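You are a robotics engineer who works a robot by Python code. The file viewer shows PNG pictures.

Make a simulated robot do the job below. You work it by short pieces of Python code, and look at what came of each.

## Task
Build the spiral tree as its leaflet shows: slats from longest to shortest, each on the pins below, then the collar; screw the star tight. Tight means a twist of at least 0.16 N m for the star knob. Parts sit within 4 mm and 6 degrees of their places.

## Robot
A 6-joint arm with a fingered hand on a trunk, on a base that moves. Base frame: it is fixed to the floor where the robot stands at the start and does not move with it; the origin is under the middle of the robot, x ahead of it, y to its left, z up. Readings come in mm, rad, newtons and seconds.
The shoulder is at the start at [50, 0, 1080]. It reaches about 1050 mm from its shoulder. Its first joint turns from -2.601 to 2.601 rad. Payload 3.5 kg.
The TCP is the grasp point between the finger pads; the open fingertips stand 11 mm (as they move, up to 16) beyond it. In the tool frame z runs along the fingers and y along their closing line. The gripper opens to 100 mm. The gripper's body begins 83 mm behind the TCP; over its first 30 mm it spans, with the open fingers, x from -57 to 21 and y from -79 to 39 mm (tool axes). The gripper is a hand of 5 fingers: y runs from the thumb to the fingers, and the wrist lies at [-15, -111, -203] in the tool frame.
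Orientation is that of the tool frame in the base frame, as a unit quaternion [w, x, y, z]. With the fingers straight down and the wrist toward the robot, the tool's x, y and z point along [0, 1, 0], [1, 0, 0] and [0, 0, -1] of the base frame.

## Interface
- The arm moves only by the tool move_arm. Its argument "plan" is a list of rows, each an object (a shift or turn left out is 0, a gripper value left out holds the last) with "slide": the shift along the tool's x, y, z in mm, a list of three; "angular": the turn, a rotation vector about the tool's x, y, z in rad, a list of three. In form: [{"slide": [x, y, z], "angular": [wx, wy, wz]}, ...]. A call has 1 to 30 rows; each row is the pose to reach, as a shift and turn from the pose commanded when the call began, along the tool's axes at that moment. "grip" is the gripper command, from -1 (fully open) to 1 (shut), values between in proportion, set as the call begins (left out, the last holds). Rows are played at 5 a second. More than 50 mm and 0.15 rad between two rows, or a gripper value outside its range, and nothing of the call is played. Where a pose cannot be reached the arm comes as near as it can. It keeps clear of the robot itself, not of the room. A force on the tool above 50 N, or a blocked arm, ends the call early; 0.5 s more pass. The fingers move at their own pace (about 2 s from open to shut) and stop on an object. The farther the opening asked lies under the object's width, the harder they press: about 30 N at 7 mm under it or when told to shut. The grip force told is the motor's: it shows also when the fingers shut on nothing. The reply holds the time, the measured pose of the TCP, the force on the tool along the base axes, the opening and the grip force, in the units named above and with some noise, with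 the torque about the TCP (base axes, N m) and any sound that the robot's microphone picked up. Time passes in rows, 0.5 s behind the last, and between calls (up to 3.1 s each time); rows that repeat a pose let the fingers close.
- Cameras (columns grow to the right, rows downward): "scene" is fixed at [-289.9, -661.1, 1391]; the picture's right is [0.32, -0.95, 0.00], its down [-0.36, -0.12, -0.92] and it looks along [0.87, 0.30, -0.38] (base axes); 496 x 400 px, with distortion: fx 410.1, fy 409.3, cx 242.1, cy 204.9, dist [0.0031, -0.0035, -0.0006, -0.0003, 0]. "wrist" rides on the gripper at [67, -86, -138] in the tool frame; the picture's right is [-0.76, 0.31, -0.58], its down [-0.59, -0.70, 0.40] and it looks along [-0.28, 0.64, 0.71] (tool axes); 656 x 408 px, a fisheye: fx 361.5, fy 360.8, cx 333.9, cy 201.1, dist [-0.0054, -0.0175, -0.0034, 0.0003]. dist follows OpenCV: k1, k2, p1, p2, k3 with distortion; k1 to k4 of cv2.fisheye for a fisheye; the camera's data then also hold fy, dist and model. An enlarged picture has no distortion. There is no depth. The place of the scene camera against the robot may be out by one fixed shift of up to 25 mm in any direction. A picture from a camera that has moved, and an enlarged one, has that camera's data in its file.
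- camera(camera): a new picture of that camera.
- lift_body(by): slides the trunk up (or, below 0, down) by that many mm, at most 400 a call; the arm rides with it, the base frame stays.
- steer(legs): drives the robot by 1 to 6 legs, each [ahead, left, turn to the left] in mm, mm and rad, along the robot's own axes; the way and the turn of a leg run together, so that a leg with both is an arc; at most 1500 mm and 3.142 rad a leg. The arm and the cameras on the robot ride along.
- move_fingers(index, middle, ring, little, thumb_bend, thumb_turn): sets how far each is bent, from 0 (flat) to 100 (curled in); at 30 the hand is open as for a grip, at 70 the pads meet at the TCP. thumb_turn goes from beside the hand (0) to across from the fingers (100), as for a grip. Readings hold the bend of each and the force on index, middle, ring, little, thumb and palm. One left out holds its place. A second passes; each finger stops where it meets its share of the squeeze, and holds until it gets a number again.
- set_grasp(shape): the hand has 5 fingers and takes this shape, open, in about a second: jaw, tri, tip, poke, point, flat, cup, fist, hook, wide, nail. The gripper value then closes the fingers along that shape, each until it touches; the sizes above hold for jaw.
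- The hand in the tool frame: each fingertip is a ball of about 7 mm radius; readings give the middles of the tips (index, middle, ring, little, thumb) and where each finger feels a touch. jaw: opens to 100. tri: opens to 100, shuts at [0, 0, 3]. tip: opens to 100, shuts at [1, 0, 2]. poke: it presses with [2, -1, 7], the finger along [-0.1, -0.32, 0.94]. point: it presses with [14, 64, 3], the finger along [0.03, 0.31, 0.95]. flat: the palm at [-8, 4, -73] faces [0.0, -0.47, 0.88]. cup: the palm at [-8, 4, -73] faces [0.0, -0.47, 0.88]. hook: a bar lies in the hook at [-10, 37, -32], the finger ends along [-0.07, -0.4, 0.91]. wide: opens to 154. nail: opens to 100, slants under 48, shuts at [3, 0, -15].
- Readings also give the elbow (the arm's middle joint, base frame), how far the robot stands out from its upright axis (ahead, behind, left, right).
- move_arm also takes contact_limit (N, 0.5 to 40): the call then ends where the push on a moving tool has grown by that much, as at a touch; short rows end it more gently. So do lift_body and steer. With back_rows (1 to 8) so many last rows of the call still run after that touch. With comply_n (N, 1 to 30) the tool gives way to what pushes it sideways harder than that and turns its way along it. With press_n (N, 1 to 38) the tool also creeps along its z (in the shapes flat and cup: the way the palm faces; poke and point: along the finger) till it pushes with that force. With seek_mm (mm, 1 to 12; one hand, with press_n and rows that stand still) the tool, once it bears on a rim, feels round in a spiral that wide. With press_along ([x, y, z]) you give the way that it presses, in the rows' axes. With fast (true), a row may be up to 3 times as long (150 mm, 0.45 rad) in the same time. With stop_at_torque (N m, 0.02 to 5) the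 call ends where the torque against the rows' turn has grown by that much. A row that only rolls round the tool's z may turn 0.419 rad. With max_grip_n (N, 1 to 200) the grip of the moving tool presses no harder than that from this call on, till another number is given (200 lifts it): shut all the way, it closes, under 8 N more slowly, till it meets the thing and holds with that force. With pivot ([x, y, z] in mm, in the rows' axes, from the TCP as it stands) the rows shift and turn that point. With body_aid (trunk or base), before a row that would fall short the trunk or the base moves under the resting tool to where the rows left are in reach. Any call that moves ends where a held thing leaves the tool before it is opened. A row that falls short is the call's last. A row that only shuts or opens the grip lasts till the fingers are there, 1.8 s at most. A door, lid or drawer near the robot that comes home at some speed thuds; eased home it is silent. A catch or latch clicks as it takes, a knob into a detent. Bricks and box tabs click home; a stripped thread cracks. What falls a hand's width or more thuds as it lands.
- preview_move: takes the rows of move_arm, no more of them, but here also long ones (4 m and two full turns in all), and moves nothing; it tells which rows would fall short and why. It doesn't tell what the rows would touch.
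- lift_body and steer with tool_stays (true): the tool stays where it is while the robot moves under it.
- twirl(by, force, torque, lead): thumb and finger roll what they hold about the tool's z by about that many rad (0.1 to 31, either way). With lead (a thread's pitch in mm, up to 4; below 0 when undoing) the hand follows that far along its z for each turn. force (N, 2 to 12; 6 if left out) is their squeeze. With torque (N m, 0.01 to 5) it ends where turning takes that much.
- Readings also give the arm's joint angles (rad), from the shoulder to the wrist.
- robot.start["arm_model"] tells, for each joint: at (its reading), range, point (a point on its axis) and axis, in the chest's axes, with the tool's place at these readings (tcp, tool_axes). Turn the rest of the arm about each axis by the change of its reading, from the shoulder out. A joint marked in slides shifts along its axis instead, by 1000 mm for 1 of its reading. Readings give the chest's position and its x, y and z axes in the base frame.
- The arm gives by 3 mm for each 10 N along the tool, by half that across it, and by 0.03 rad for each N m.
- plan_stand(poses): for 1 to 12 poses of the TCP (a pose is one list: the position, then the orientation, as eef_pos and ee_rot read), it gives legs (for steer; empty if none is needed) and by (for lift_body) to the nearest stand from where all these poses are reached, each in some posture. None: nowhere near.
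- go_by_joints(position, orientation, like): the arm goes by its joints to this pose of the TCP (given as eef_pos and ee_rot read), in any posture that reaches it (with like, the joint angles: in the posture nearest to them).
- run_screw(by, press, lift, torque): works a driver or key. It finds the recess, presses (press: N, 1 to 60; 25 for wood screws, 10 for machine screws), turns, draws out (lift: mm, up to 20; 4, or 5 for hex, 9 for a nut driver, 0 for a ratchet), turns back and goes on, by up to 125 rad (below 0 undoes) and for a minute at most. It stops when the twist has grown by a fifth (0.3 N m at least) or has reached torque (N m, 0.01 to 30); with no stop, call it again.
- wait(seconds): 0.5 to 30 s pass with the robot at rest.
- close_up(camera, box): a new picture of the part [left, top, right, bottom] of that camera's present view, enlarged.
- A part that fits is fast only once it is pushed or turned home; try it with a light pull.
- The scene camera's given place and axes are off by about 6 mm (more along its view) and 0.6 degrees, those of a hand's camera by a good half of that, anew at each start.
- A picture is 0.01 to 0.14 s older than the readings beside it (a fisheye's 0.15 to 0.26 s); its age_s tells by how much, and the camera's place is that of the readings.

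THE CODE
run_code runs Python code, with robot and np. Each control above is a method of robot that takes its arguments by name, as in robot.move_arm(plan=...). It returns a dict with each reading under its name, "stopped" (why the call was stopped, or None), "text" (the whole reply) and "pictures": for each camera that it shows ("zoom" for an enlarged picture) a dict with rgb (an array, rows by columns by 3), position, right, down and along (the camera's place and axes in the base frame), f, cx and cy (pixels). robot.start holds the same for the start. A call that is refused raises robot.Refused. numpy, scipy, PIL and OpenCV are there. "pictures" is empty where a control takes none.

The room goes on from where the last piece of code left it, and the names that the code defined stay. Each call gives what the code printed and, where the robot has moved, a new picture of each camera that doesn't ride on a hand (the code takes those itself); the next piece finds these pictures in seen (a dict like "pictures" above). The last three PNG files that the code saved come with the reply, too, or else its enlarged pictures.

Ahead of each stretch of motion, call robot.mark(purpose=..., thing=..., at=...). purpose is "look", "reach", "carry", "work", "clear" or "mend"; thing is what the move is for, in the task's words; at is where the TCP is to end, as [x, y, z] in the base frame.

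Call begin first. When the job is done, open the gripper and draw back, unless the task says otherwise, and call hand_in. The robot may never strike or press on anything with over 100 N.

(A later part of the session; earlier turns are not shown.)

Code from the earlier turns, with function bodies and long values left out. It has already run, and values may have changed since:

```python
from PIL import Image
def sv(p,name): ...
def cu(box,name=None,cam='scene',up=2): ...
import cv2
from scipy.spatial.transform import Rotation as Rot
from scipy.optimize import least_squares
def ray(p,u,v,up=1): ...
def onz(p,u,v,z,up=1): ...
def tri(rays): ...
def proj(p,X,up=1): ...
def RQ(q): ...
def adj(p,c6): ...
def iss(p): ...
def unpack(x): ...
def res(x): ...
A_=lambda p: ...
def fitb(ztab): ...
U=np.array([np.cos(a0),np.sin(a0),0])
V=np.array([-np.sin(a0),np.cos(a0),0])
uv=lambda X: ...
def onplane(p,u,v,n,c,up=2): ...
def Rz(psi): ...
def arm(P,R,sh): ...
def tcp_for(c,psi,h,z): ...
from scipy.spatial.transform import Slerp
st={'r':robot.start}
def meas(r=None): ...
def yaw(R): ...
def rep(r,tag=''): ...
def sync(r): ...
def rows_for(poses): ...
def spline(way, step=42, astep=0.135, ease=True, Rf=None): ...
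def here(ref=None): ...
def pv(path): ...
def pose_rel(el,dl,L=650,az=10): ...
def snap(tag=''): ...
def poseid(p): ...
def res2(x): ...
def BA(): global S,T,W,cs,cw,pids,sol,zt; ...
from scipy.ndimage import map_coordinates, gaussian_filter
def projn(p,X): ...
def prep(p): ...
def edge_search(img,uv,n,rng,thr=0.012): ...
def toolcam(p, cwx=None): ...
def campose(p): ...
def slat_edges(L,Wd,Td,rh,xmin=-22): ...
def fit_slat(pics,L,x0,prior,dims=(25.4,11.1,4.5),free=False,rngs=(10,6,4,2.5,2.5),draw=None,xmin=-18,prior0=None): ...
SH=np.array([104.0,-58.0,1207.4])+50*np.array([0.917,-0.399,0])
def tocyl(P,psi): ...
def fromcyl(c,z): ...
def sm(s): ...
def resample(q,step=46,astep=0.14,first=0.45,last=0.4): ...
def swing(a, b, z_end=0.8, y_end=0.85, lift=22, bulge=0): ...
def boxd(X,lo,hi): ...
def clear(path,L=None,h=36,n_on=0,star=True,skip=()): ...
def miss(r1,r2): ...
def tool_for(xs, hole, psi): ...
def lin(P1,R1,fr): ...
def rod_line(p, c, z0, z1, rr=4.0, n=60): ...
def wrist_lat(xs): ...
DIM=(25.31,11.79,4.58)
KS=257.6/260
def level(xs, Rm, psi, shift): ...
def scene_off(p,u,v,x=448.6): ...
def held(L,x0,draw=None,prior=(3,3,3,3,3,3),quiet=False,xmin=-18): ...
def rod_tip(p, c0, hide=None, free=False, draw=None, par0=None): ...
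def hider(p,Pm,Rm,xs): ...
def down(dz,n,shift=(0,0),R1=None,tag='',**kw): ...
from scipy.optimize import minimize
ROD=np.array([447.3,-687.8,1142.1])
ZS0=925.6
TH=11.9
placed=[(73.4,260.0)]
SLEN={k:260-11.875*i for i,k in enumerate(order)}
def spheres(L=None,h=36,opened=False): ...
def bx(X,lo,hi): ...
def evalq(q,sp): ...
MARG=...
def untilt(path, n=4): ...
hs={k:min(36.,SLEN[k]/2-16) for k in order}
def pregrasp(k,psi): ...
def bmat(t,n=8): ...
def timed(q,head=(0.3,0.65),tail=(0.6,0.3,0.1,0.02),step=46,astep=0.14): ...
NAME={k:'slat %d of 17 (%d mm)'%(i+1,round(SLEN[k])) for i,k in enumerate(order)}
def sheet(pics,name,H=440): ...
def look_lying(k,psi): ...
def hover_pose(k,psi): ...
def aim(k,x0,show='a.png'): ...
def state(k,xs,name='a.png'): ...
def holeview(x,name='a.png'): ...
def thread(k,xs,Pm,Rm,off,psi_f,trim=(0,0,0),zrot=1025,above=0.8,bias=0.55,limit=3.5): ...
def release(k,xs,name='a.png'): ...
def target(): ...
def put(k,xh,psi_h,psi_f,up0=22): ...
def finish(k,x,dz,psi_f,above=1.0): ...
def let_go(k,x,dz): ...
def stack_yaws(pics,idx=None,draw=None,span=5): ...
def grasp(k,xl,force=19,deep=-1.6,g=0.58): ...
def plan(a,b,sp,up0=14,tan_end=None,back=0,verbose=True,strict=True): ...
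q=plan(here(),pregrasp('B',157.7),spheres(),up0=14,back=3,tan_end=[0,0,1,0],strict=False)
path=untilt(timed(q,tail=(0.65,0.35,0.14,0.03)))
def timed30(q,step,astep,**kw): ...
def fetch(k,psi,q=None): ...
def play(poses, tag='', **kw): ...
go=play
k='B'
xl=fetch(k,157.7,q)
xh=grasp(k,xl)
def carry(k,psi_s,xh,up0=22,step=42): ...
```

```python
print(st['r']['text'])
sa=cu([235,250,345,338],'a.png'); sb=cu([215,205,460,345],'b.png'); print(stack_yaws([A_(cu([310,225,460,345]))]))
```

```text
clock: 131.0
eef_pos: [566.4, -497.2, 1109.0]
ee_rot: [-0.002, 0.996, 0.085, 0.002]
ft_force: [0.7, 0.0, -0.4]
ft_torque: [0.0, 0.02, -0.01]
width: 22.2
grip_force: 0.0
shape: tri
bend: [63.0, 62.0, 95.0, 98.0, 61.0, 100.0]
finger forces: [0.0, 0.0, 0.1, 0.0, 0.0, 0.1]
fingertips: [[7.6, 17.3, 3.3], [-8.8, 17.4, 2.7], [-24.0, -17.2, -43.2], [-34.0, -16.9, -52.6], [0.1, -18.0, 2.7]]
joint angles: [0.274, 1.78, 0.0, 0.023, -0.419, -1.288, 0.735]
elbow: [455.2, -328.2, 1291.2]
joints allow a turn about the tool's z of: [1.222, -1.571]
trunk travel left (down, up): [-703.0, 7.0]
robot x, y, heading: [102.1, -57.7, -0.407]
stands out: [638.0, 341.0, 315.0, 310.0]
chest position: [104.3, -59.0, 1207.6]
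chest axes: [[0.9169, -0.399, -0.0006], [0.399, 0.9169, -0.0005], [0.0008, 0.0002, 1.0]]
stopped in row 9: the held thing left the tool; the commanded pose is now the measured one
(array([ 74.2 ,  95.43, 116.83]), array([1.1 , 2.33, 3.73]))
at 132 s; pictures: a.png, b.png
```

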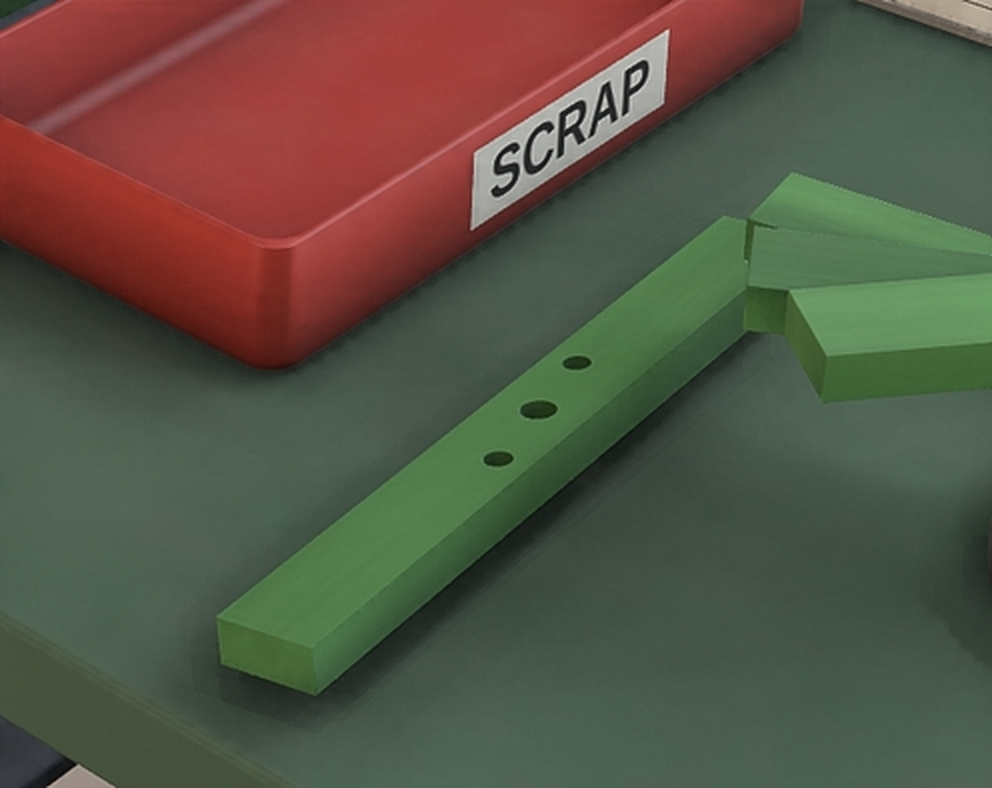

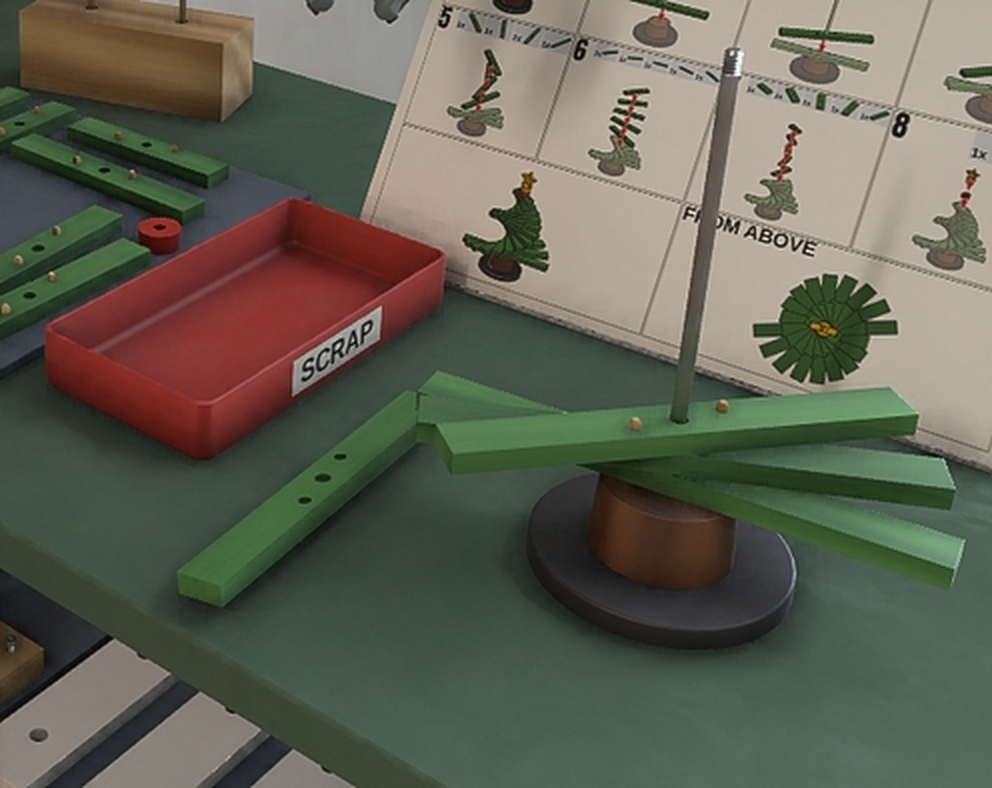

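```python
qa=A_(sa)
for z in (878,881):
    print(z,'hole',onz(qa,538,410,z,2),uv(onz(qa,538,410,z,2)))
    cs_=[onz(qa,u,v,z,2) for u,v in [(218,617),(313,646),(725,215)]]; print([uv(c) for c in cs_],np.linalg.norm(cs_[2]-cs_[0]),np.degrees(np.arctan2(*(cs_[2]-cs_[0])[1::-1])))
qb=A_(sb)
print('tray foot',uv(onz(qb,203,459,864,2)),uv(onz(qb,442,301,864,2)),uv(onz(qb,47,382,864,2)))
o,d=ray(qb,207,402,2); f_=onz(qb,203,459,864,2); print('rim z',tri([(o,d),(f_,np.array([0,0,1.]))]))
for u,v in [(207,402),(444,251),(291,199),(47,325)]: print('rim',uv(onz(qb,u,v,903,2)))
print('rod',uv(ROD),'shoulder',uv(SH))
print('edge',uv(onz(qa,0,615,864,2)),uv(onz(qa,290,787,864,2)))
print('leaf',uv(onz(qb,450,286,864,2)),uv(onz(qb,980,470,864,2)))
print(robot.preview_move(plan=[{'slide':[0,0,0]}])['text'])
wa=snap(); sv(wa,'a.png')
```

```text
878 hole [ 447.15 -513.81  878.  ] [ 608.14 -306.77  878.  ]
[array([ 496.71, -297.62,  878.  ]), array([ 502.64, -319.59,  878.  ]), array([ 713.03, -294.26,  878.  ])] 216.34390780443715 -21.309159031973792
881 hole [ 442.88 -514.58  881.  ] [ 604.48 -309.1   881.  ]
[array([ 493.7, -300. ,  881. ]), array([ 499.59, -321.85,  881.  ]), array([ 708.77, -296.66,  881.  ])] 215.09686979339926 -21.3091590319738
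tray foot [ 596.74 -235.08  864.  ] [ 841.8 -242.3  864. ] [ 598.44 -114.24  864.  ]
rim z (array([ 463.87, -443.84,  901.2 ]), [np.float64(0.734768664741152), np.float64(0.7347686647411514)])
rim [ 595.37 -237.97  903.  ]
rim [ 837.21 -243.17  903.  ]
rim [ 836.21 -123.11  903.  ]
rim [ 599.26 -114.35  903.  ]
rod [ 674.02 -467.81 1142.1 ] shoulder [ 168.19  -15.55 1207.4 ]
edge [ 478.71 -248.55  864.  ] [ 476.7 -333.8  864. ]
leaf [ 863.27 -235.7   864.  ] [ 869.37 -565.05  864.  ]
every row is in reach
fingertips at the last pose, as now bent (base frame): [[577.0, -511.0, 1105.0], [560.0, -514.0, 1104.0], [539.0, -483.0, 1149.0], [530.0, -486.0, 1157.0], [563.0, -477.0, 1105.0]]
at 132 s; pictures: scene, a.png
```

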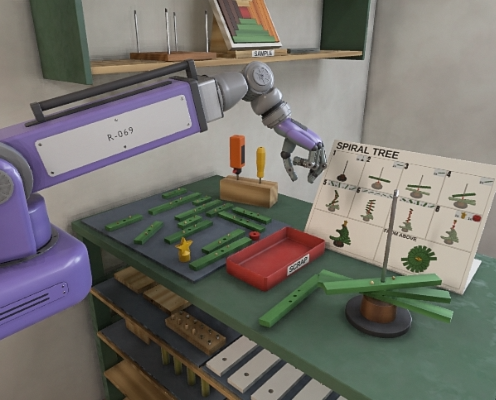

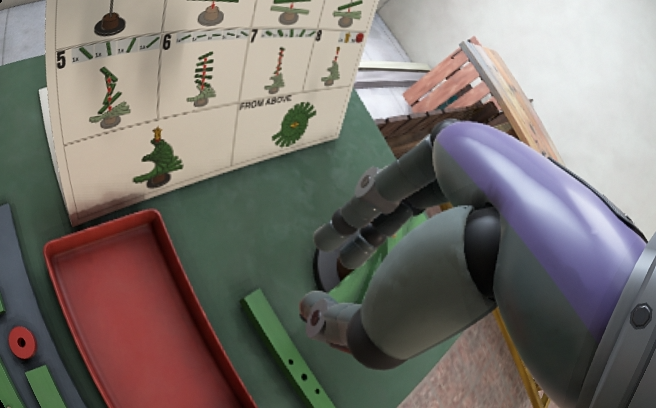

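```python
wz=cu([215,270,365,408],cam='wrist'); sa=cu([235,250,345,338],'b.png'); Pm,Rm=campose(wz)
Image.fromarray(np.asarray(wz['rgb']).astype('uint8')).save('a.png')
H,e=tri([ray(A_(sa),538,410,2),ray(A_(wa),303,377)]); print(H,e,uv(H))
best=None
for roll in (-10,0,10):
    R0=Rz(-21.3)*Rot.from_euler('x',roll,degrees=True); x0=np.r_[Rm.inv().apply(H-Pm),np.degrees((Rm.inv()*R0).as_rotvec())]
    x,q=fit_slat([toolcam(wz)],SLEN['B']*KS,x0,[3,3,2,6,3,3],dims=DIM,xmin=-40); sc=sum(n*f for n,f in q.values())
    Hf=Pm+Rm.apply(x[:3]); Rf=Rm*Rot.from_rotvec(np.radians(x[3:6])); print(roll,round(sc),list(q.values()),Hf,round(yaw(Rf),1),np.degrees((Rz(yaw(Rf)).inv()*Rf).as_rotvec()))
    if best is None or sc>best[0]: best=(sc,x,Hf,Rf)
sc_,x,Hf,Rf=best; fit_slat([toolcam(wz)],SLEN['B']*KS,x[:6],[3,3,2,6,3,3],dims=DIM,xmin=-40,rngs=(2.5,),draw='a.png')
for p_ in [(-112,-12.7,0),(-112,12.7,0),(112,-12.7,0),(-112,12.7,11.8)]: print(proj(A_(sa),Hf+Rf.apply(p_),2))
```

```text
[ 444.61 -517.17  880.86] [np.float64(2.9144898099574124), np.float64(2.9144898099572365)] [ 607.06 -310.84  880.86]
-10 224 [(73, 1.0), (74, 1.0), (72, 1.0), (13, 0.38)] [ 457.09 -509.82  905.16] -20.0 [-22.69   1.46   0.29]
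0 190 [(43, 0.49), (76, 1.0), (75, 1.0), (12, 0.75), (14, 0.64)] [ 450.24 -512.83  892.64] -16.6 [-23.17   9.43   1.94]
10 271 [(76, 1.0), (76, 1.0), (76, 1.0), (12, 0.83), (48, 0.69)] [ 445.2  -519.81  884.49] -20.0 [11.8   1.42 -0.15]
[242.59 608.67]
[335.07 673.92]
[749.17 168.45]
[325.39 711.69]
at 132 s; pictures: b.png, a.png
```

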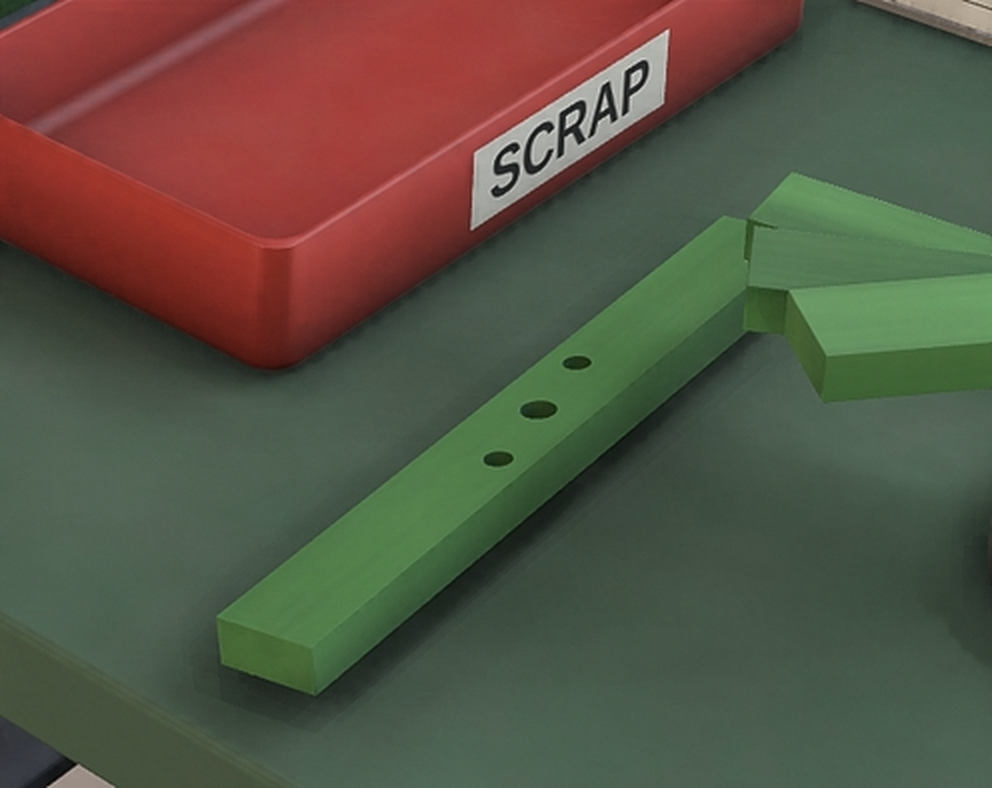

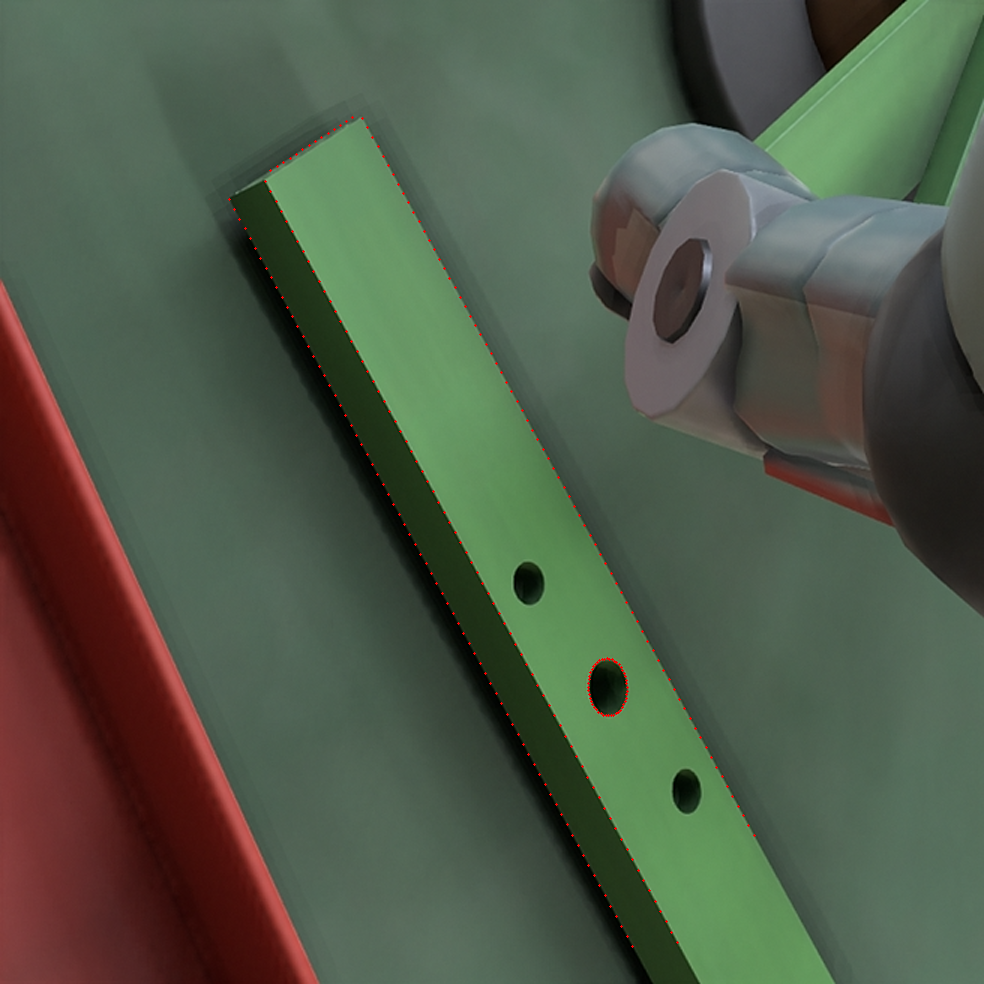

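```python
robot.mark(purpose='mend',thing=NAME['B'],at=[540.,-552.,878.])
r=rep(robot.set_grasp(shape='tip')); print(r['fingertips']); sync(r)
wz=cu([215,270,365,408],cam='wrist'); sa=cu([235,250,345,338],'b.png'); sv(wz,'a.png')
```

```text
t 132.5 P [ 566.4 -497.4 1109. ] dP [ 0.  -0.2  0. ] dR [0. 0. 0.] yaw 9.8 F [0.1, -0.2, 0.2] T [0.0, -0.02, 0.01] w 100.1 gf 0.1 
[[1.7, 54.8, 0.3], [-8.7, -9.8, -27.1], [-24.3, -16.5, -41.8], [-32.7, -15.9, -50.0], [0.5, -56.1, 4.0]]
at 132 s; pictures: scene, b.png, a.png
```

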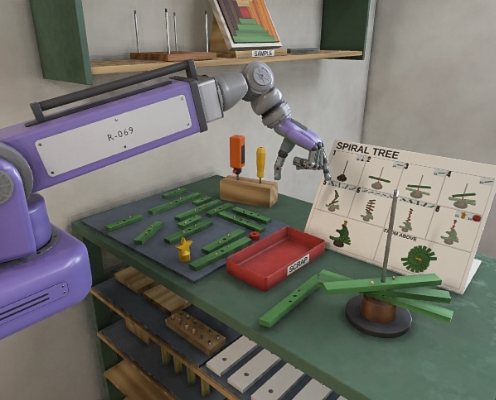

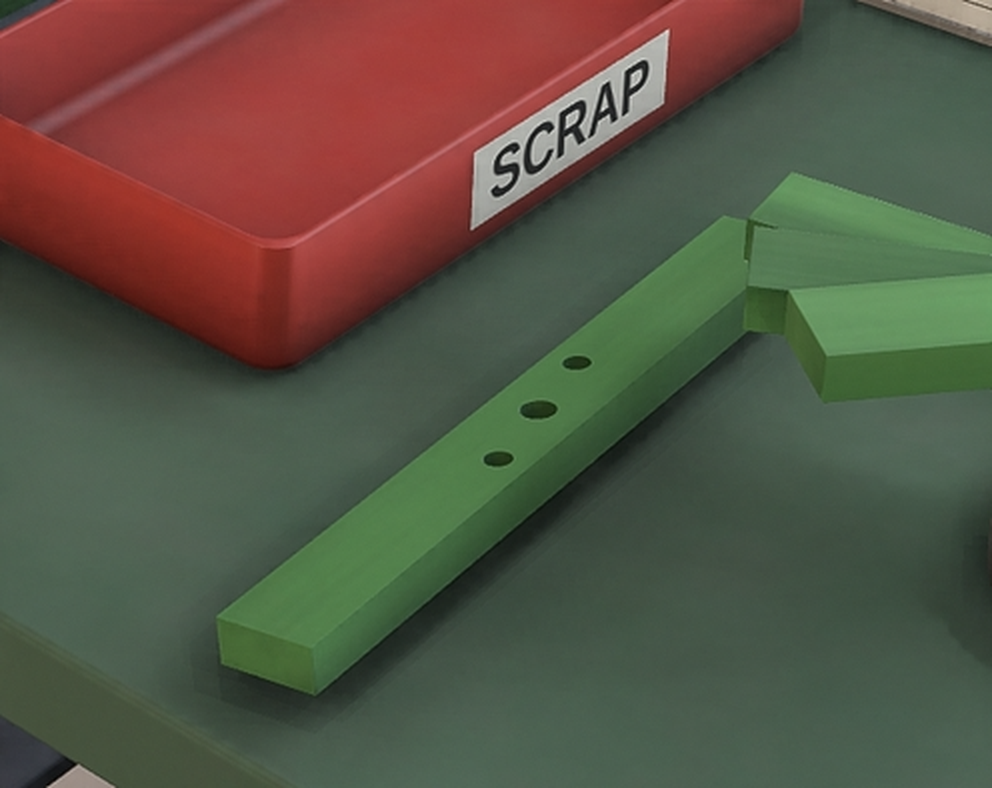

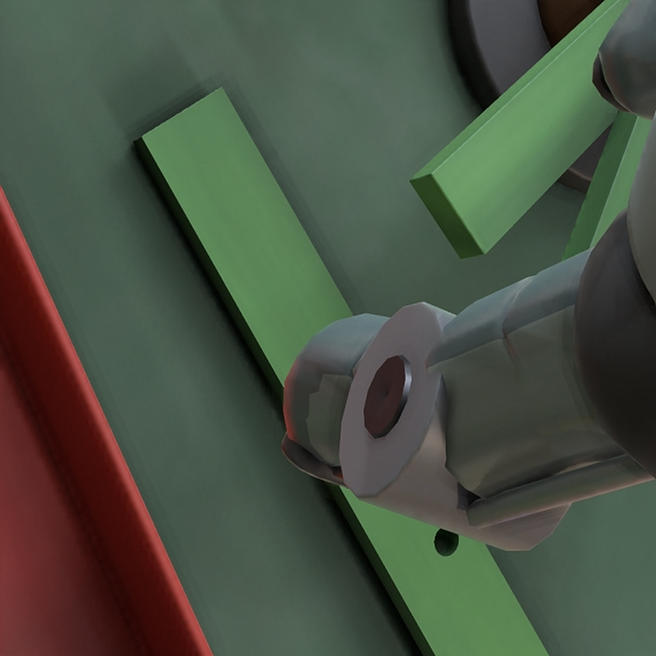

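```python
ob=[(sa,2,(0,0,0),538,410),(sa,2,(-112.2,-12.7,0),218,617),(sa,2,(-112.2,12.7,0),313,646),(sa,2,(112.2,-12.7,0),725,215),(sa,2,(-112.2,12.7,11.9),316,696),(sa,2,(-112.2,-12.7,11.9),220,664),
    (wz,1,(112.2,12.7,0),222,87),(wz,1,(112.2,-12.7,0),143,137),(wz,1,(112.2,-12.7,11.9),133,144)]
def rr(v):
    R=Rz(v[5])*Rot.from_rotvec(np.radians([v[3],v[4],0])); return np.concatenate([proj(A_(p),v[:3]+R.apply(X),up)-[u,w_] for p,up,X,u,w_ in ob])
so=least_squares(rr,[443,-515,881,-10,0,-21]); print(so.x,so.fun.round(1)); Hf=so.x[:3]; Rf=Rz(so.x[5])*Rot.from_rotvec(np.radians([so.x[3],so.x[4],0]))
pin_pt=Hf+Rf.apply([112.2-15,0,5.5]); print(pin_pt,uv(pin_pt))
def Rp(psi,pitch,roll=0): return Rz(psi)*Rot.from_euler('x',roll,degrees=True)*Rot.from_euler('y',pitch,degrees=True)
Rg=Rp(so.x[5],-20,so.x[3]); print('z',uv(Rg.apply([0,0,1])),'y',uv(Rg.apply([0,1,0])))
XY=lambda u,v,z: U*u+V*v+np.array([0,0,z])
tests=[(pin_pt-Rg.apply([0,0,40]),Rg),(pin_pt-Rg.apply([0,0,3]),Rg),(XY(700,-300,1000),Rp(-22,-20)),(XY(690,-300,1135),Rp(-22,-20)),(XY(780,-182,1135),Rp(-22,-20)),(XY(785,-182,1080),Rp(-22,-20)),(XY(680,-182,1045),Rp(-22,-24)),(XY(610,-182,980),Rp(-22,-30)),(XY(585,-182,915),Rp(-22,-33))]
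print([np.round(arm(P,R,SH)).tolist() for P,R in tests]); print(pv(tests)['text'][:200])
```

```text
[ 444.91 -514.73  880.01   -9.24   -1.54  -20.15] [ 2.3 -1.1 -0.6 -0.7 -2.4  1.4  2.6 -0.6 -0.3 -0.2  2.7 -0.1 -0.5  2.5 -1.1  1.8 -0.1 -0. ]
[ 535.62 -549.17  871.98] [ 703.41 -306.08  871.98]
z [-0.34 -0.16 -0.93] y [ 0.04 -0.99  0.16]
[[627.0, 87.0, -11.0], [625.0, 84.0, -15.0], [612.0, 94.0, -1.0], [615.0, 104.0, 12.0], [680.0, 111.0, 10.0], [677.0, 107.0, 6.0], [584.0, 107.0, 3.0], [535.0, 106.0, -5.0], [530.0, 102.0, -12.0]]
every row is in reach
fingertips at the last pose, as now bent (base frame): [[453.0, -439.0, 913.0], [483.0, -381.0, 941.0], [481.0, -373.0, 961.0], [478.0, -373.0, 973.0], [492.0, -335.0, 910.0]]
at 132 s; pictures: scene
```

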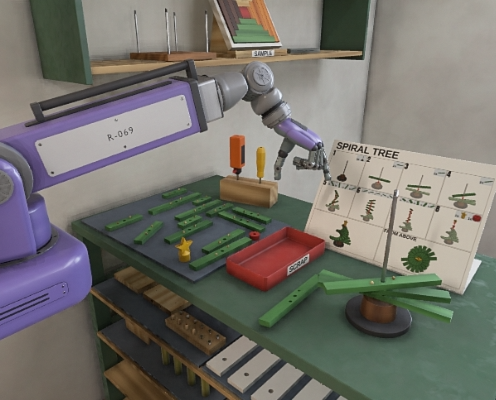

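```python
Rg=Rp(-20.2,-20,-3); tgt=pin_pt+[0,0,1.6]-Rg.apply([1,-0.5,3.2]); pre=tgt+[0,0,35]
r=go(lin(pre,Rg,[0.06,0.2,0.38,0.56,0.73,0.87,0.95,0.99,1]),grip=0.26); print(r['fingertips'])
w1=cu([230,170,420,380],cam='wrist'); s1=cu([290,225,360,300])
def mark_pts(p,X):
    im=np.asarray(p['rgb']).astype('uint8').copy()
    for u,v in projn(A_(p),X): cv2.circle(im,(int(round(u)),int(round(v))),3,(255,0,0),-1)
    return im
Pm,Rm=campose(w1); X=np.vstack([Hf+Rf.apply([[112.2,12.7,0],[112.2,-12.7,0],[112.2,-12.7,11.9],[112.2,12.7,11.9]]),Pm+Rm.apply(np.array(r['fingertips'])[[0,4]])])
sheet([mark_pts(w1,X),mark_pts(s1,X)],'a.png',H=600)
```

```text
t 135.4 P [ 535.4 -547.6  911. ] dP [-0.25  1.93 -0.95] dR [ 0.08 -0.19  0.01] yaw -21.2 F [0.6, -0.2, -0.6] T [0.02, 0.03, 0.0] w 39.2 gf 0.0 
[[0.5, 25.7, 4.0], [-8.2, -11.7, -32.1], [-24.3, -16.5, -41.8], [-32.7, -15.9, -50.0], [0.0, -26.7, 4.1]]
at 135 s; pictures: scene, a.png
```

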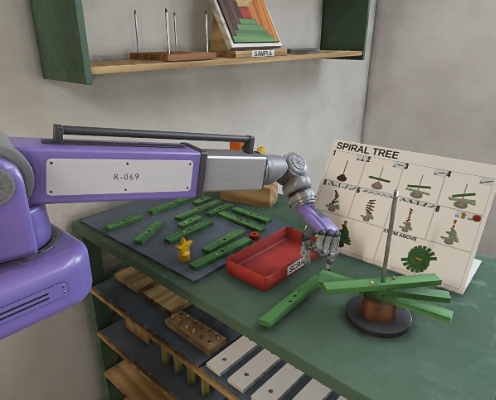

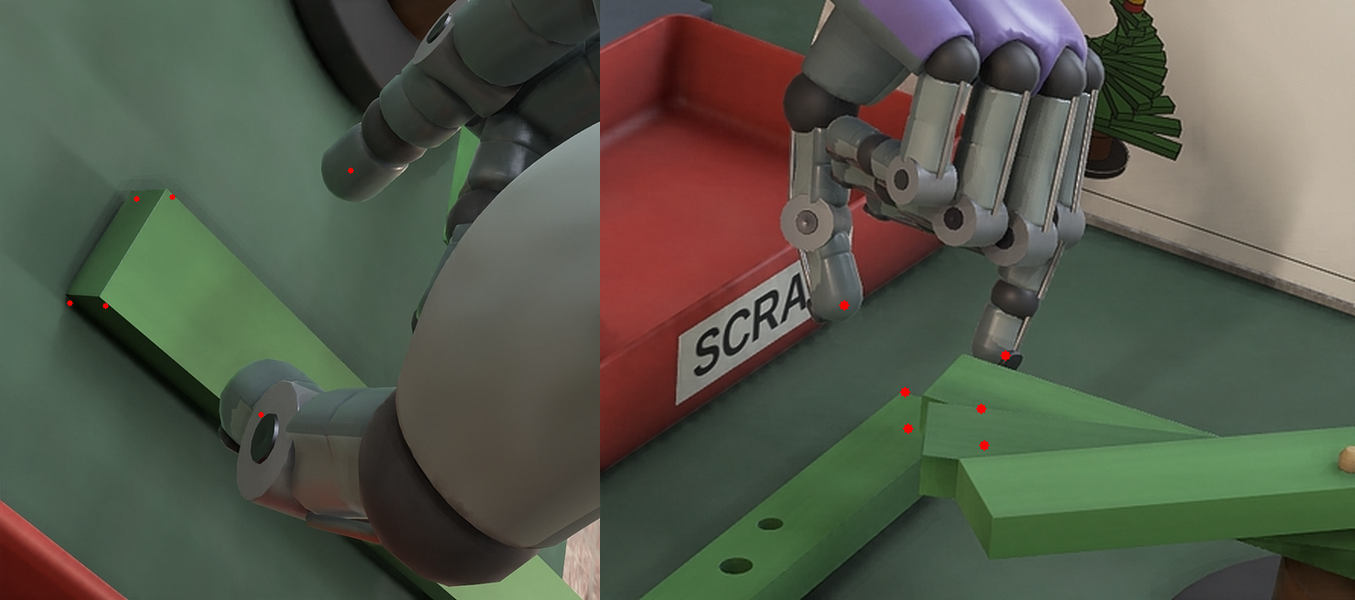

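```python
P0=st['P']+[0.6,-1.2,0]
r=play([(P0+[0,0,-z],st['R']) for z in (6,14,22,28,31,33,34.5,36,37.5)],'down',contact_limit=3.5); print(r.get('touch'))
r=play([(st['P']+[0,0,-0.5],st['R'])],'pinch',grip=1,max_grip_n=8); print(r['finger forces'],r.get('touch'),r['fingertips'])
w1=cu([230,170,420,380],cam='wrist'); s1=cu([290,235,360,300]); sheet([w1,s1],'a.png',H=500)
```

```text
down t 138.5 P [ 537.  -548.5  873.8] dP [ 0.75  2.23 -0.65] dR [ 0.04 -0.3  -0.11] yaw -21.3 F [0.7, -0.3, 0.5] T [0.06, -0.02, 0.0] w 39.4 gf 0.1 STOP stopped in row 9: the force on the tool changed by as much as was asked; the commanded pose now lies on the row's line, as far along as the tool got
[None, None, None, None, [3.8, -29.4, 11.9]]
pinch t 140.3 P [ 536.  -549.5  874.2] dP [-1.  -1.   0.9] dR [-0.07  0.13  0.13] yaw -21.3 F [0.5, 0.2, -0.2] T [-0.02, -0.01, 0.0] w 29.4 gf 3.4 
[2.6, 0.0, 0.1, 0.2, 2.4, 0.1] [[-0.4, 15.2, 3.6], None, None, None, [-0.9, -11.0, 2.3]] [[0.4, 20.4, 3.4], [-7.8, -15.2, -38.4], [-23.7, -17.9, -46.5], [-32.1, -16.0, -54.9], [-0.7, -17.9, 2.1]]
at 140 s; pictures: scene, a.png
```

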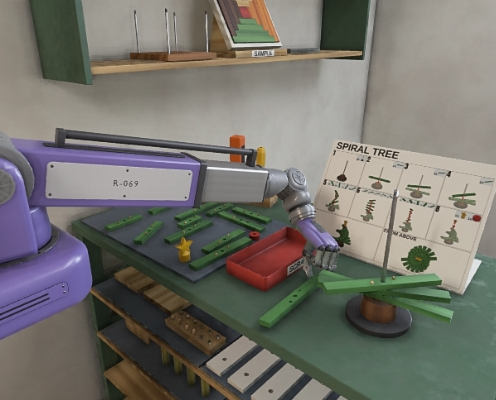

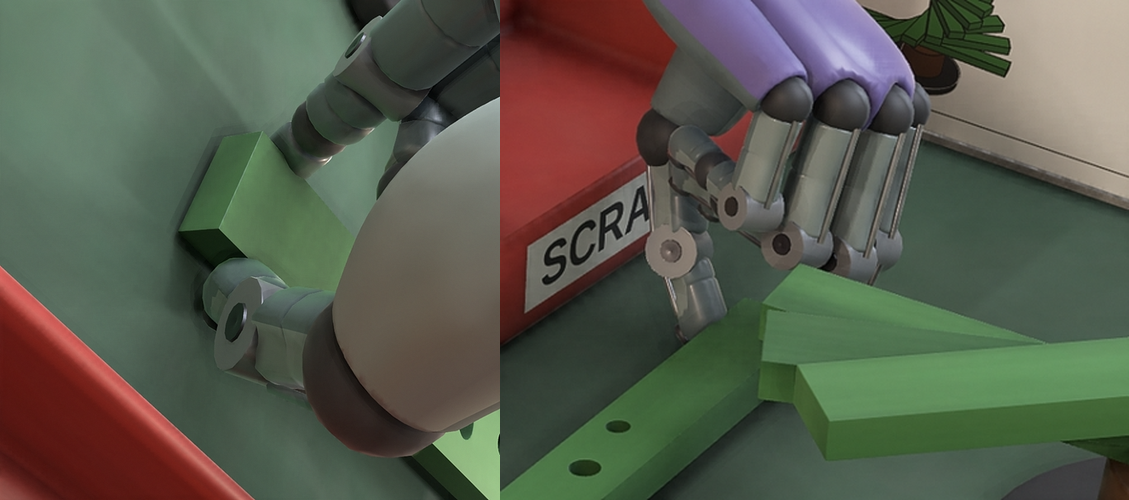

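```python
P0=st['P'].copy(); sl=Slerp([0,1],Rot.concatenate([st['R'],Rp(-20.5,-20,0)]))
r=go([(P0+U*du+[0,0,z],sl(f)) for du,z,f in [(0,0,0),(0,0.5,0),(0,3,0),(0,9,0.2),(-1,18,0.5),(-2,30,0.8),(-4,43,1),(-7,55,1),(-8,60,1)]],'lift'); print(r['finger forces'],r.get('touch'))
w1=cu([230,170,420,380],cam='wrist'); s1=cu([250,215,370,330]); sheet([w1,s1],'a.png',H=500)
```

```text
lift t 142.5 P [ 529.2 -546.6  934.5] dP [-0.39 -1.12  1.2 ] dR [-0.05  0.14  0.16] yaw -20.4 F [0.2, 0.1, 0.0] T [0.04, -0.05, -0.02] w 28.0 gf 3.8 
[2.8, 0.1, 0.0, 0.0, 2.8, 0.0] [[0.6, 15.3, 4.2], None, None, None, [-0.2, -11.3, 1.9]]
at 142 s; pictures: scene, a.png
```

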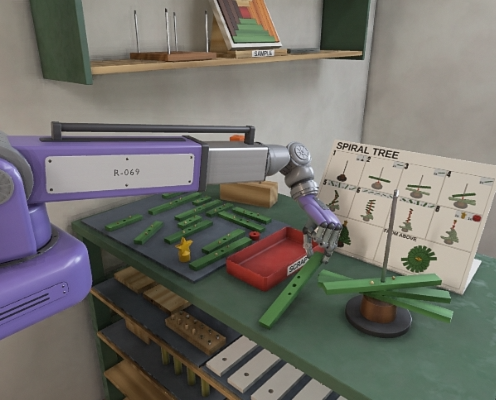

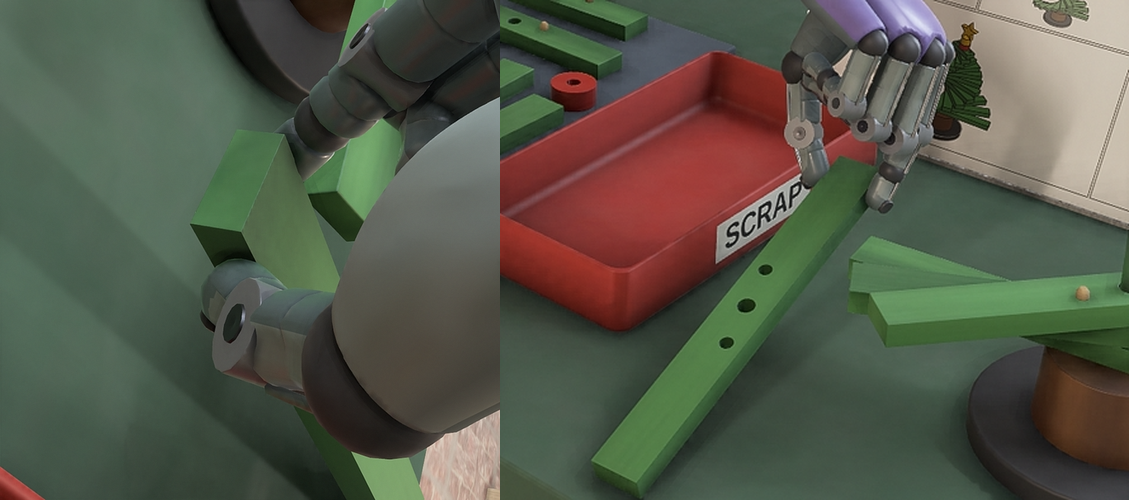

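```python
a=uv(st['P']); print(a)
pts=[(a[0]-1,a[1],938),(a[0]-4,a[1],950),(a[0]-10,a[1],968),(a[0]-17,a[1],986),(a[0]-25,a[1],1003),(a[0]-32,a[1],1019),(a[0]-38,a[1],1033),(a[0]-43,a[1],1045),(a[0]-46,a[1],1055),(a[0]-48,a[1],1063),(a[0]-48,a[1],1069),(a[0]-47,a[1],1074),(a[0]-45,a[1],1079),(a[0]-43,a[1],1084),(a[0]-42,a[1],1087)]
r=go([(XY(*p),st['R']) for p in pts],'raise',grip=1,max_grip_n=13); print(r['finger forces'],r.get('touch'))
w1=cu([130,170,420,408],cam='wrist'); s1=cu([240,150,400,330]); sheet([w1,s1],'a.png',H=500)
```

```text
[ 696.44 -304.94  933.3 ]
raise t 145.8 P [ 491.5 -530.5 1086.9] dP [ 0.79 -0.89 -0.1 ] dR [-0.03  0.25  0.16] yaw -20.4 F [-0.6, 0.7, -0.4] T [-0.02, -0.01, 0.0] w 25.1 gf 5.9 
[4.8, 0.0, 0.1, 0.0, 4.6, 0.0] [[0.7, 15.0, 4.0], None, None, None, [-0.1, -11.1, 3.2]]
at 146 s; pictures: scene, a.png
```

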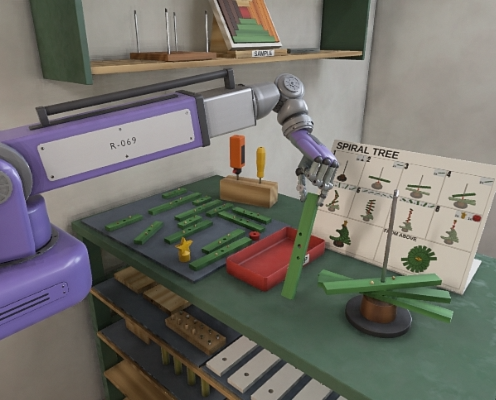

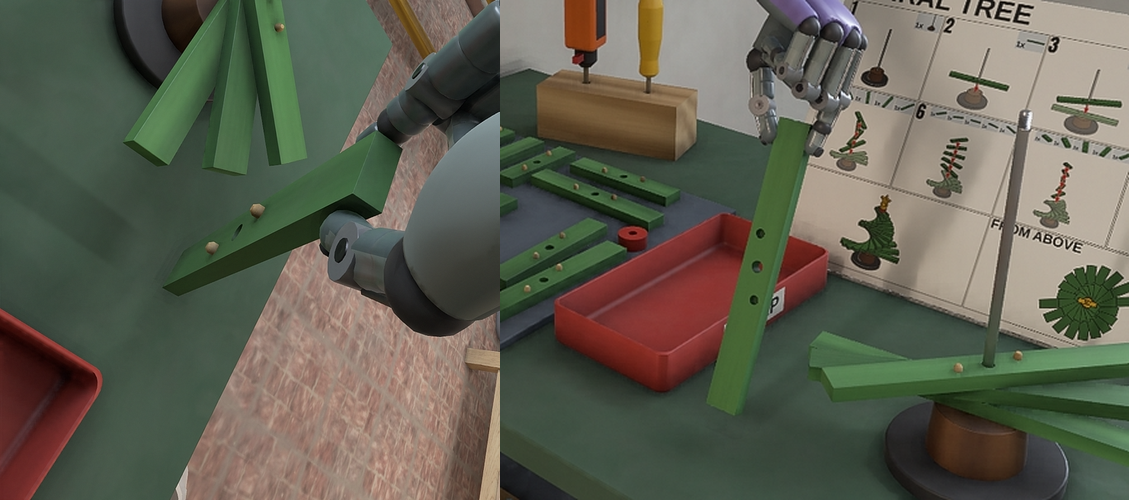

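```python
def hang(name='a.png',box=(235,150,395,310)):
    P,R=meas(); c=P+R.apply([0,2,3.4]); s1=cu(list(box)); w1=cu([130,170,420,408],cam='wrist'); out=[]
    img=prep(w1); p=A_(w1); Pm,Rm=campose(w1); c=Pm+Rm.apply([0,2,3.4]); ey=Rm.apply([0,1,0]); ex=np.cross(ey,[0,0,-1.]); best=(-1,0)
    for al in np.arange(-40,85,0.5):
        d=np.sin(np.radians(al))*ex+np.cos(np.radians(al))*np.array([0,0,-1.]); n=np.cross(ey,d); sc=0
        for sy,sn in [(-1,1),(1,1),(-1,-1)]:
            X=c+d*np.linspace(60,200,30)[:,None]+ey*12.7*sy+n*5.9*sn; u=projn(p,X); tg=u[-1]-u[0]; tg/=np.linalg.norm(tg); nn=np.array([-tg[1],tg[0]])*2
            sc+=np.sqrt(np.linalg.norm(np.stack([map_coordinates(img[...,ch],(u+nn).T[::-1],order=1,mode='nearest')-map_coordinates(img[...,ch],(u-nn).T[::-1],order=1,mode='nearest') for ch in range(3)],1),axis=1)).sum()
        best=max(best,(sc,al))
    al=best[1]; d=np.sin(np.radians(al))*ex+np.cos(np.radians(al))*np.array([0,0,-1.]); X=np.array([c+d*t+ey*s for t in (97,209) for s in (-12.7,12.7)])
    print('angle',al,'lower end',uv(c+d*209)); sheet([mark_pts(w1,X),mark_pts(s1,X)],name,H=480); return al
print(hang())
a=uv(st['P']); sl=Slerp([0,1],Rot.concatenate([st['R'],Rp(-22.5,20)])); path=[]
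for s_ in np.linspace(0,1,15)[1:]:
    f=sm(s_); fh=sm((s_-0.15)/0.85); fr=sm((s_-0.3)/0.7)
    path.append((XY(a[0]+(755-a[0])*fh,a[1]+(-181-a[1])*fh,a[2]+(1118-a[2])*sm(s_/0.45)+10*np.sin(np.pi*s_)),sl(fr)))
r=go(path,'over tray'); print(r['finger forces'],r.get('touch')); hang()
```

```text
angle -20.5 lower end [ 581.15 -309.51  888.52]
-20.5
over tray t 149.0 P [ 630.2 -452.5 1118.7] dP [-0.44  0.35  0.7 ] dR [0.23 0.11 0.05] yaw -22.5 F [-0.4, -0.2, -0.8] T [0.04, 0.02, 0.03] w 20.5 gf 6.0 
[4.6, 0.0, 0.0, 0.1, 4.5, 0.0] [[1.1, 13.3, 4.1], None, None, None, [-0.6, -12.2, 3.1]]
angle 10.0 lower end [ 793.18 -182.55  910.37]
at 149 s; pictures: scene, a.png
```

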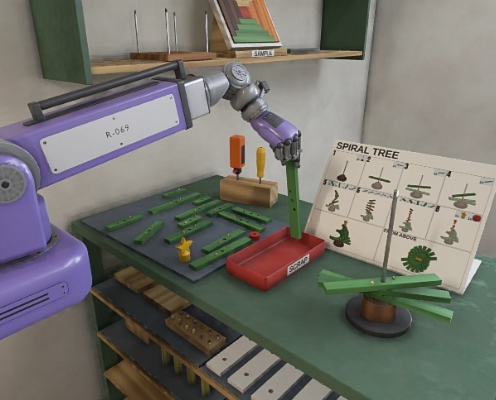

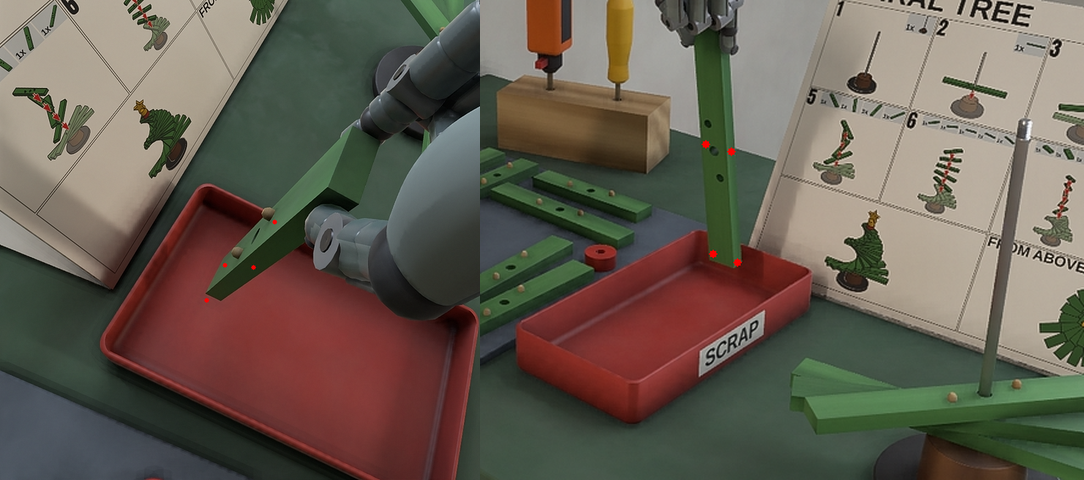

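```python
P0=st['P'].copy()
r=go([(P0+[0,0,-z],st['R']) for z in (10,22,31,35,38,40,42,44,46,48,50)],'touch',contact_limit=2.2); print(r['finger forces'],r.get('touch'))
al=hang()
```

```text
touch t 152.0 P [ 630.4 -450.6 1077.8] dP [-0.24  2.25  9.8 ] dR [0.23 0.11 0.05] yaw -22.5 F [0.6, 0.9, -0.4] T [-0.01, 0.0, 0.01] w 23.3 gf 6.0 STOP stopped in row 9: the force on the tool changed by as much as was asked; the commanded pose now lies on the row's line, as far along as the tool got
[5.2, 0.0, 0.1, 0.0, 5.4, 0.0] [[1.4, 15.0, 4.6], None, None, None, [0.9, -12.1, 3.5]]
angle 8.0 lower end [ 787.52 -183.44  866.79]
at 152 s; pictures: scene, a.png
```

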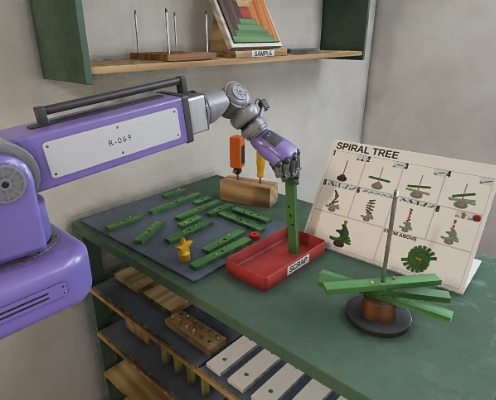

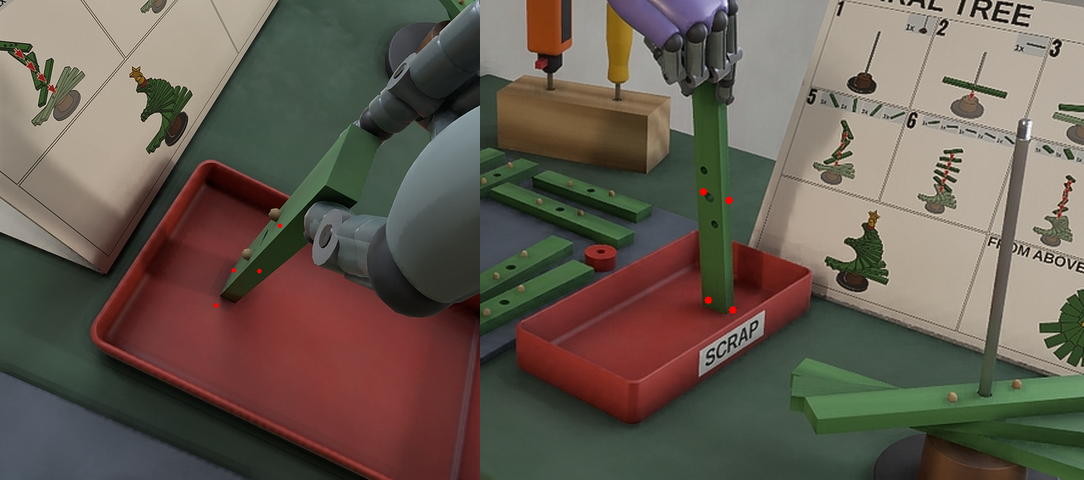

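```python
c0=uv(st['P']+st['R'].apply([0,2,3.6])); foot=c0+[19.6,0,-208.2]; print(c0,foot)
def arcpose(beta,fu,rad):
    c=np.array([fu-rad*np.sin(np.radians(beta)),foot[1],foot[2]+rad*np.cos(np.radians(beta))]); R=Rp(-22.5,20+(c[0]-c0[0])*(50/180.))
    return (XY(*c)-R.apply([0,2,3.6]),R)
path=[arcpose(b,foot[0],208.0 if b<30 else 209) for b in (5.6,6.5,8.5,11.5,15,19,23,27.5,32,36.5,40.5,43.5,45)]
print([round(arm(P,R,SH)[0]) for P,R in path])
r=go(path,'arc'); print(r['finger forces'],r.get('touch')); al=hang(box=(215,170,345,305))
```

```text
[ 755.14 -181.   1074.41] [ 774.74 -181.    866.21]
[508, 508, 508, 508, 507, 507, 506, 506, 505, 504, 504, 503, 503]
arc t 155.0 P [ 513.6 -405.5 1017. ] dP [-0.14 -2.51 -0.46] dR [-0.42  0.06 -0.13] yaw -22.7 F [-0.2, -0.3, -0.6] T [0.01, -0.02, -0.03] w 15.4 gf 6.0 
[5.5, 0.0, 0.0, 0.0, 5.6, 0.1] [[1.5, 13.9, 2.9], None, None, None, [0.7, -13.5, 2.5]]
angle 44.0 lower end [ 773.22 -183.5   863.1 ]
at 155 s; pictures: scene, a.png
```

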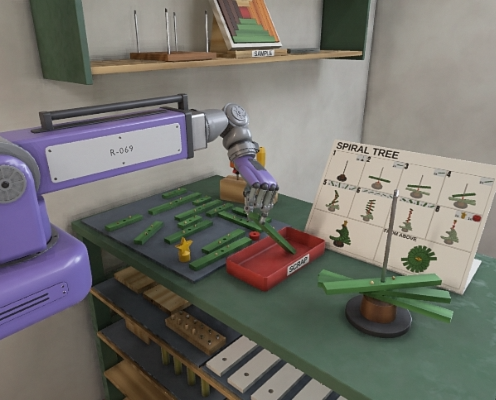

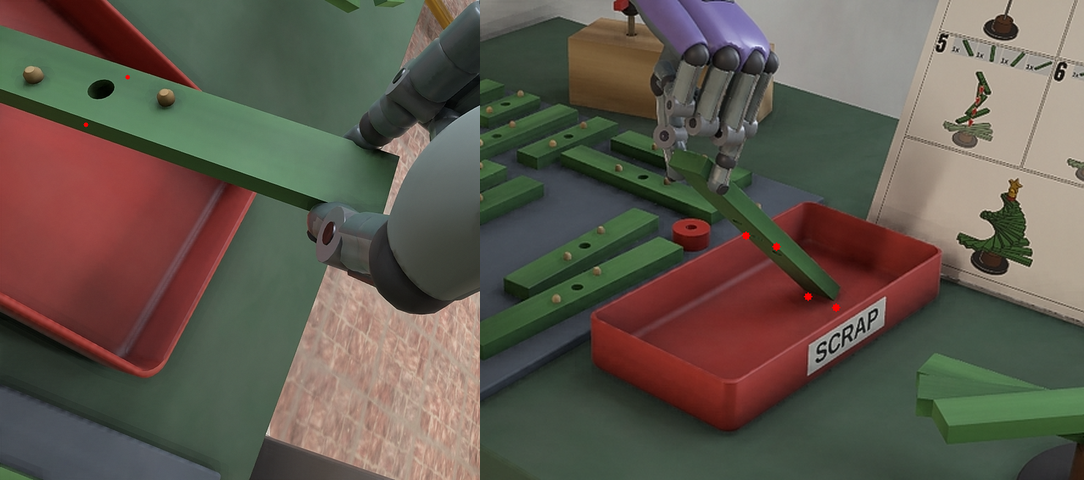

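```python
path=[arcpose(b,foot[0],209) for b in (47,51,56,61,66,70,73,74.5)]
r=go(path,'arc'); print(r['finger forces'],r.get('touch'))
path=[arcpose(b,foot[0],209) for b in (75.3,76,76.6,77.2,77.8,78.4)]
r=go(path,'rest',contact_limit=2.2); print(r['finger forces'],r.get('touch'))
sheet([snap(),cu([205,205,330,300])],'a.png',H=440)
```

```text
arc t 157.0 P [ 465.6 -387.3  924.2] dP [ 0.7  -4.23 -0.96] dR [-0.47  0.22  0.04] yaw -22.8 F [-0.9, -0.4, 0.0] T [0.0, -0.03, -0.03] w 15.7 gf 6.4 
[5.6, 0.1, 0.1, 0.0, 5.6, 0.0] [[0.4, 12.5, 3.9], None, None, None, [0.5, -12.7, 3.5]]
rest t 158.7 P [ 462.  -385.9  909.1] dP [ 0.14 -4.07 -2.2 ] dR [-0.43  0.02  0.09] yaw -22.7 F [-0.1, -0.7, 1.2] T [-0.01, -0.02, 0.01] w 15.8 gf 5.6 
[5.8, 0.0, 0.0, 0.1, 5.9, 0.1] [[-0.1, 13.1, 1.6], None, None, None, [-0.3, -13.0, 3.4]]
at 159 s; pictures: scene, a.png
```

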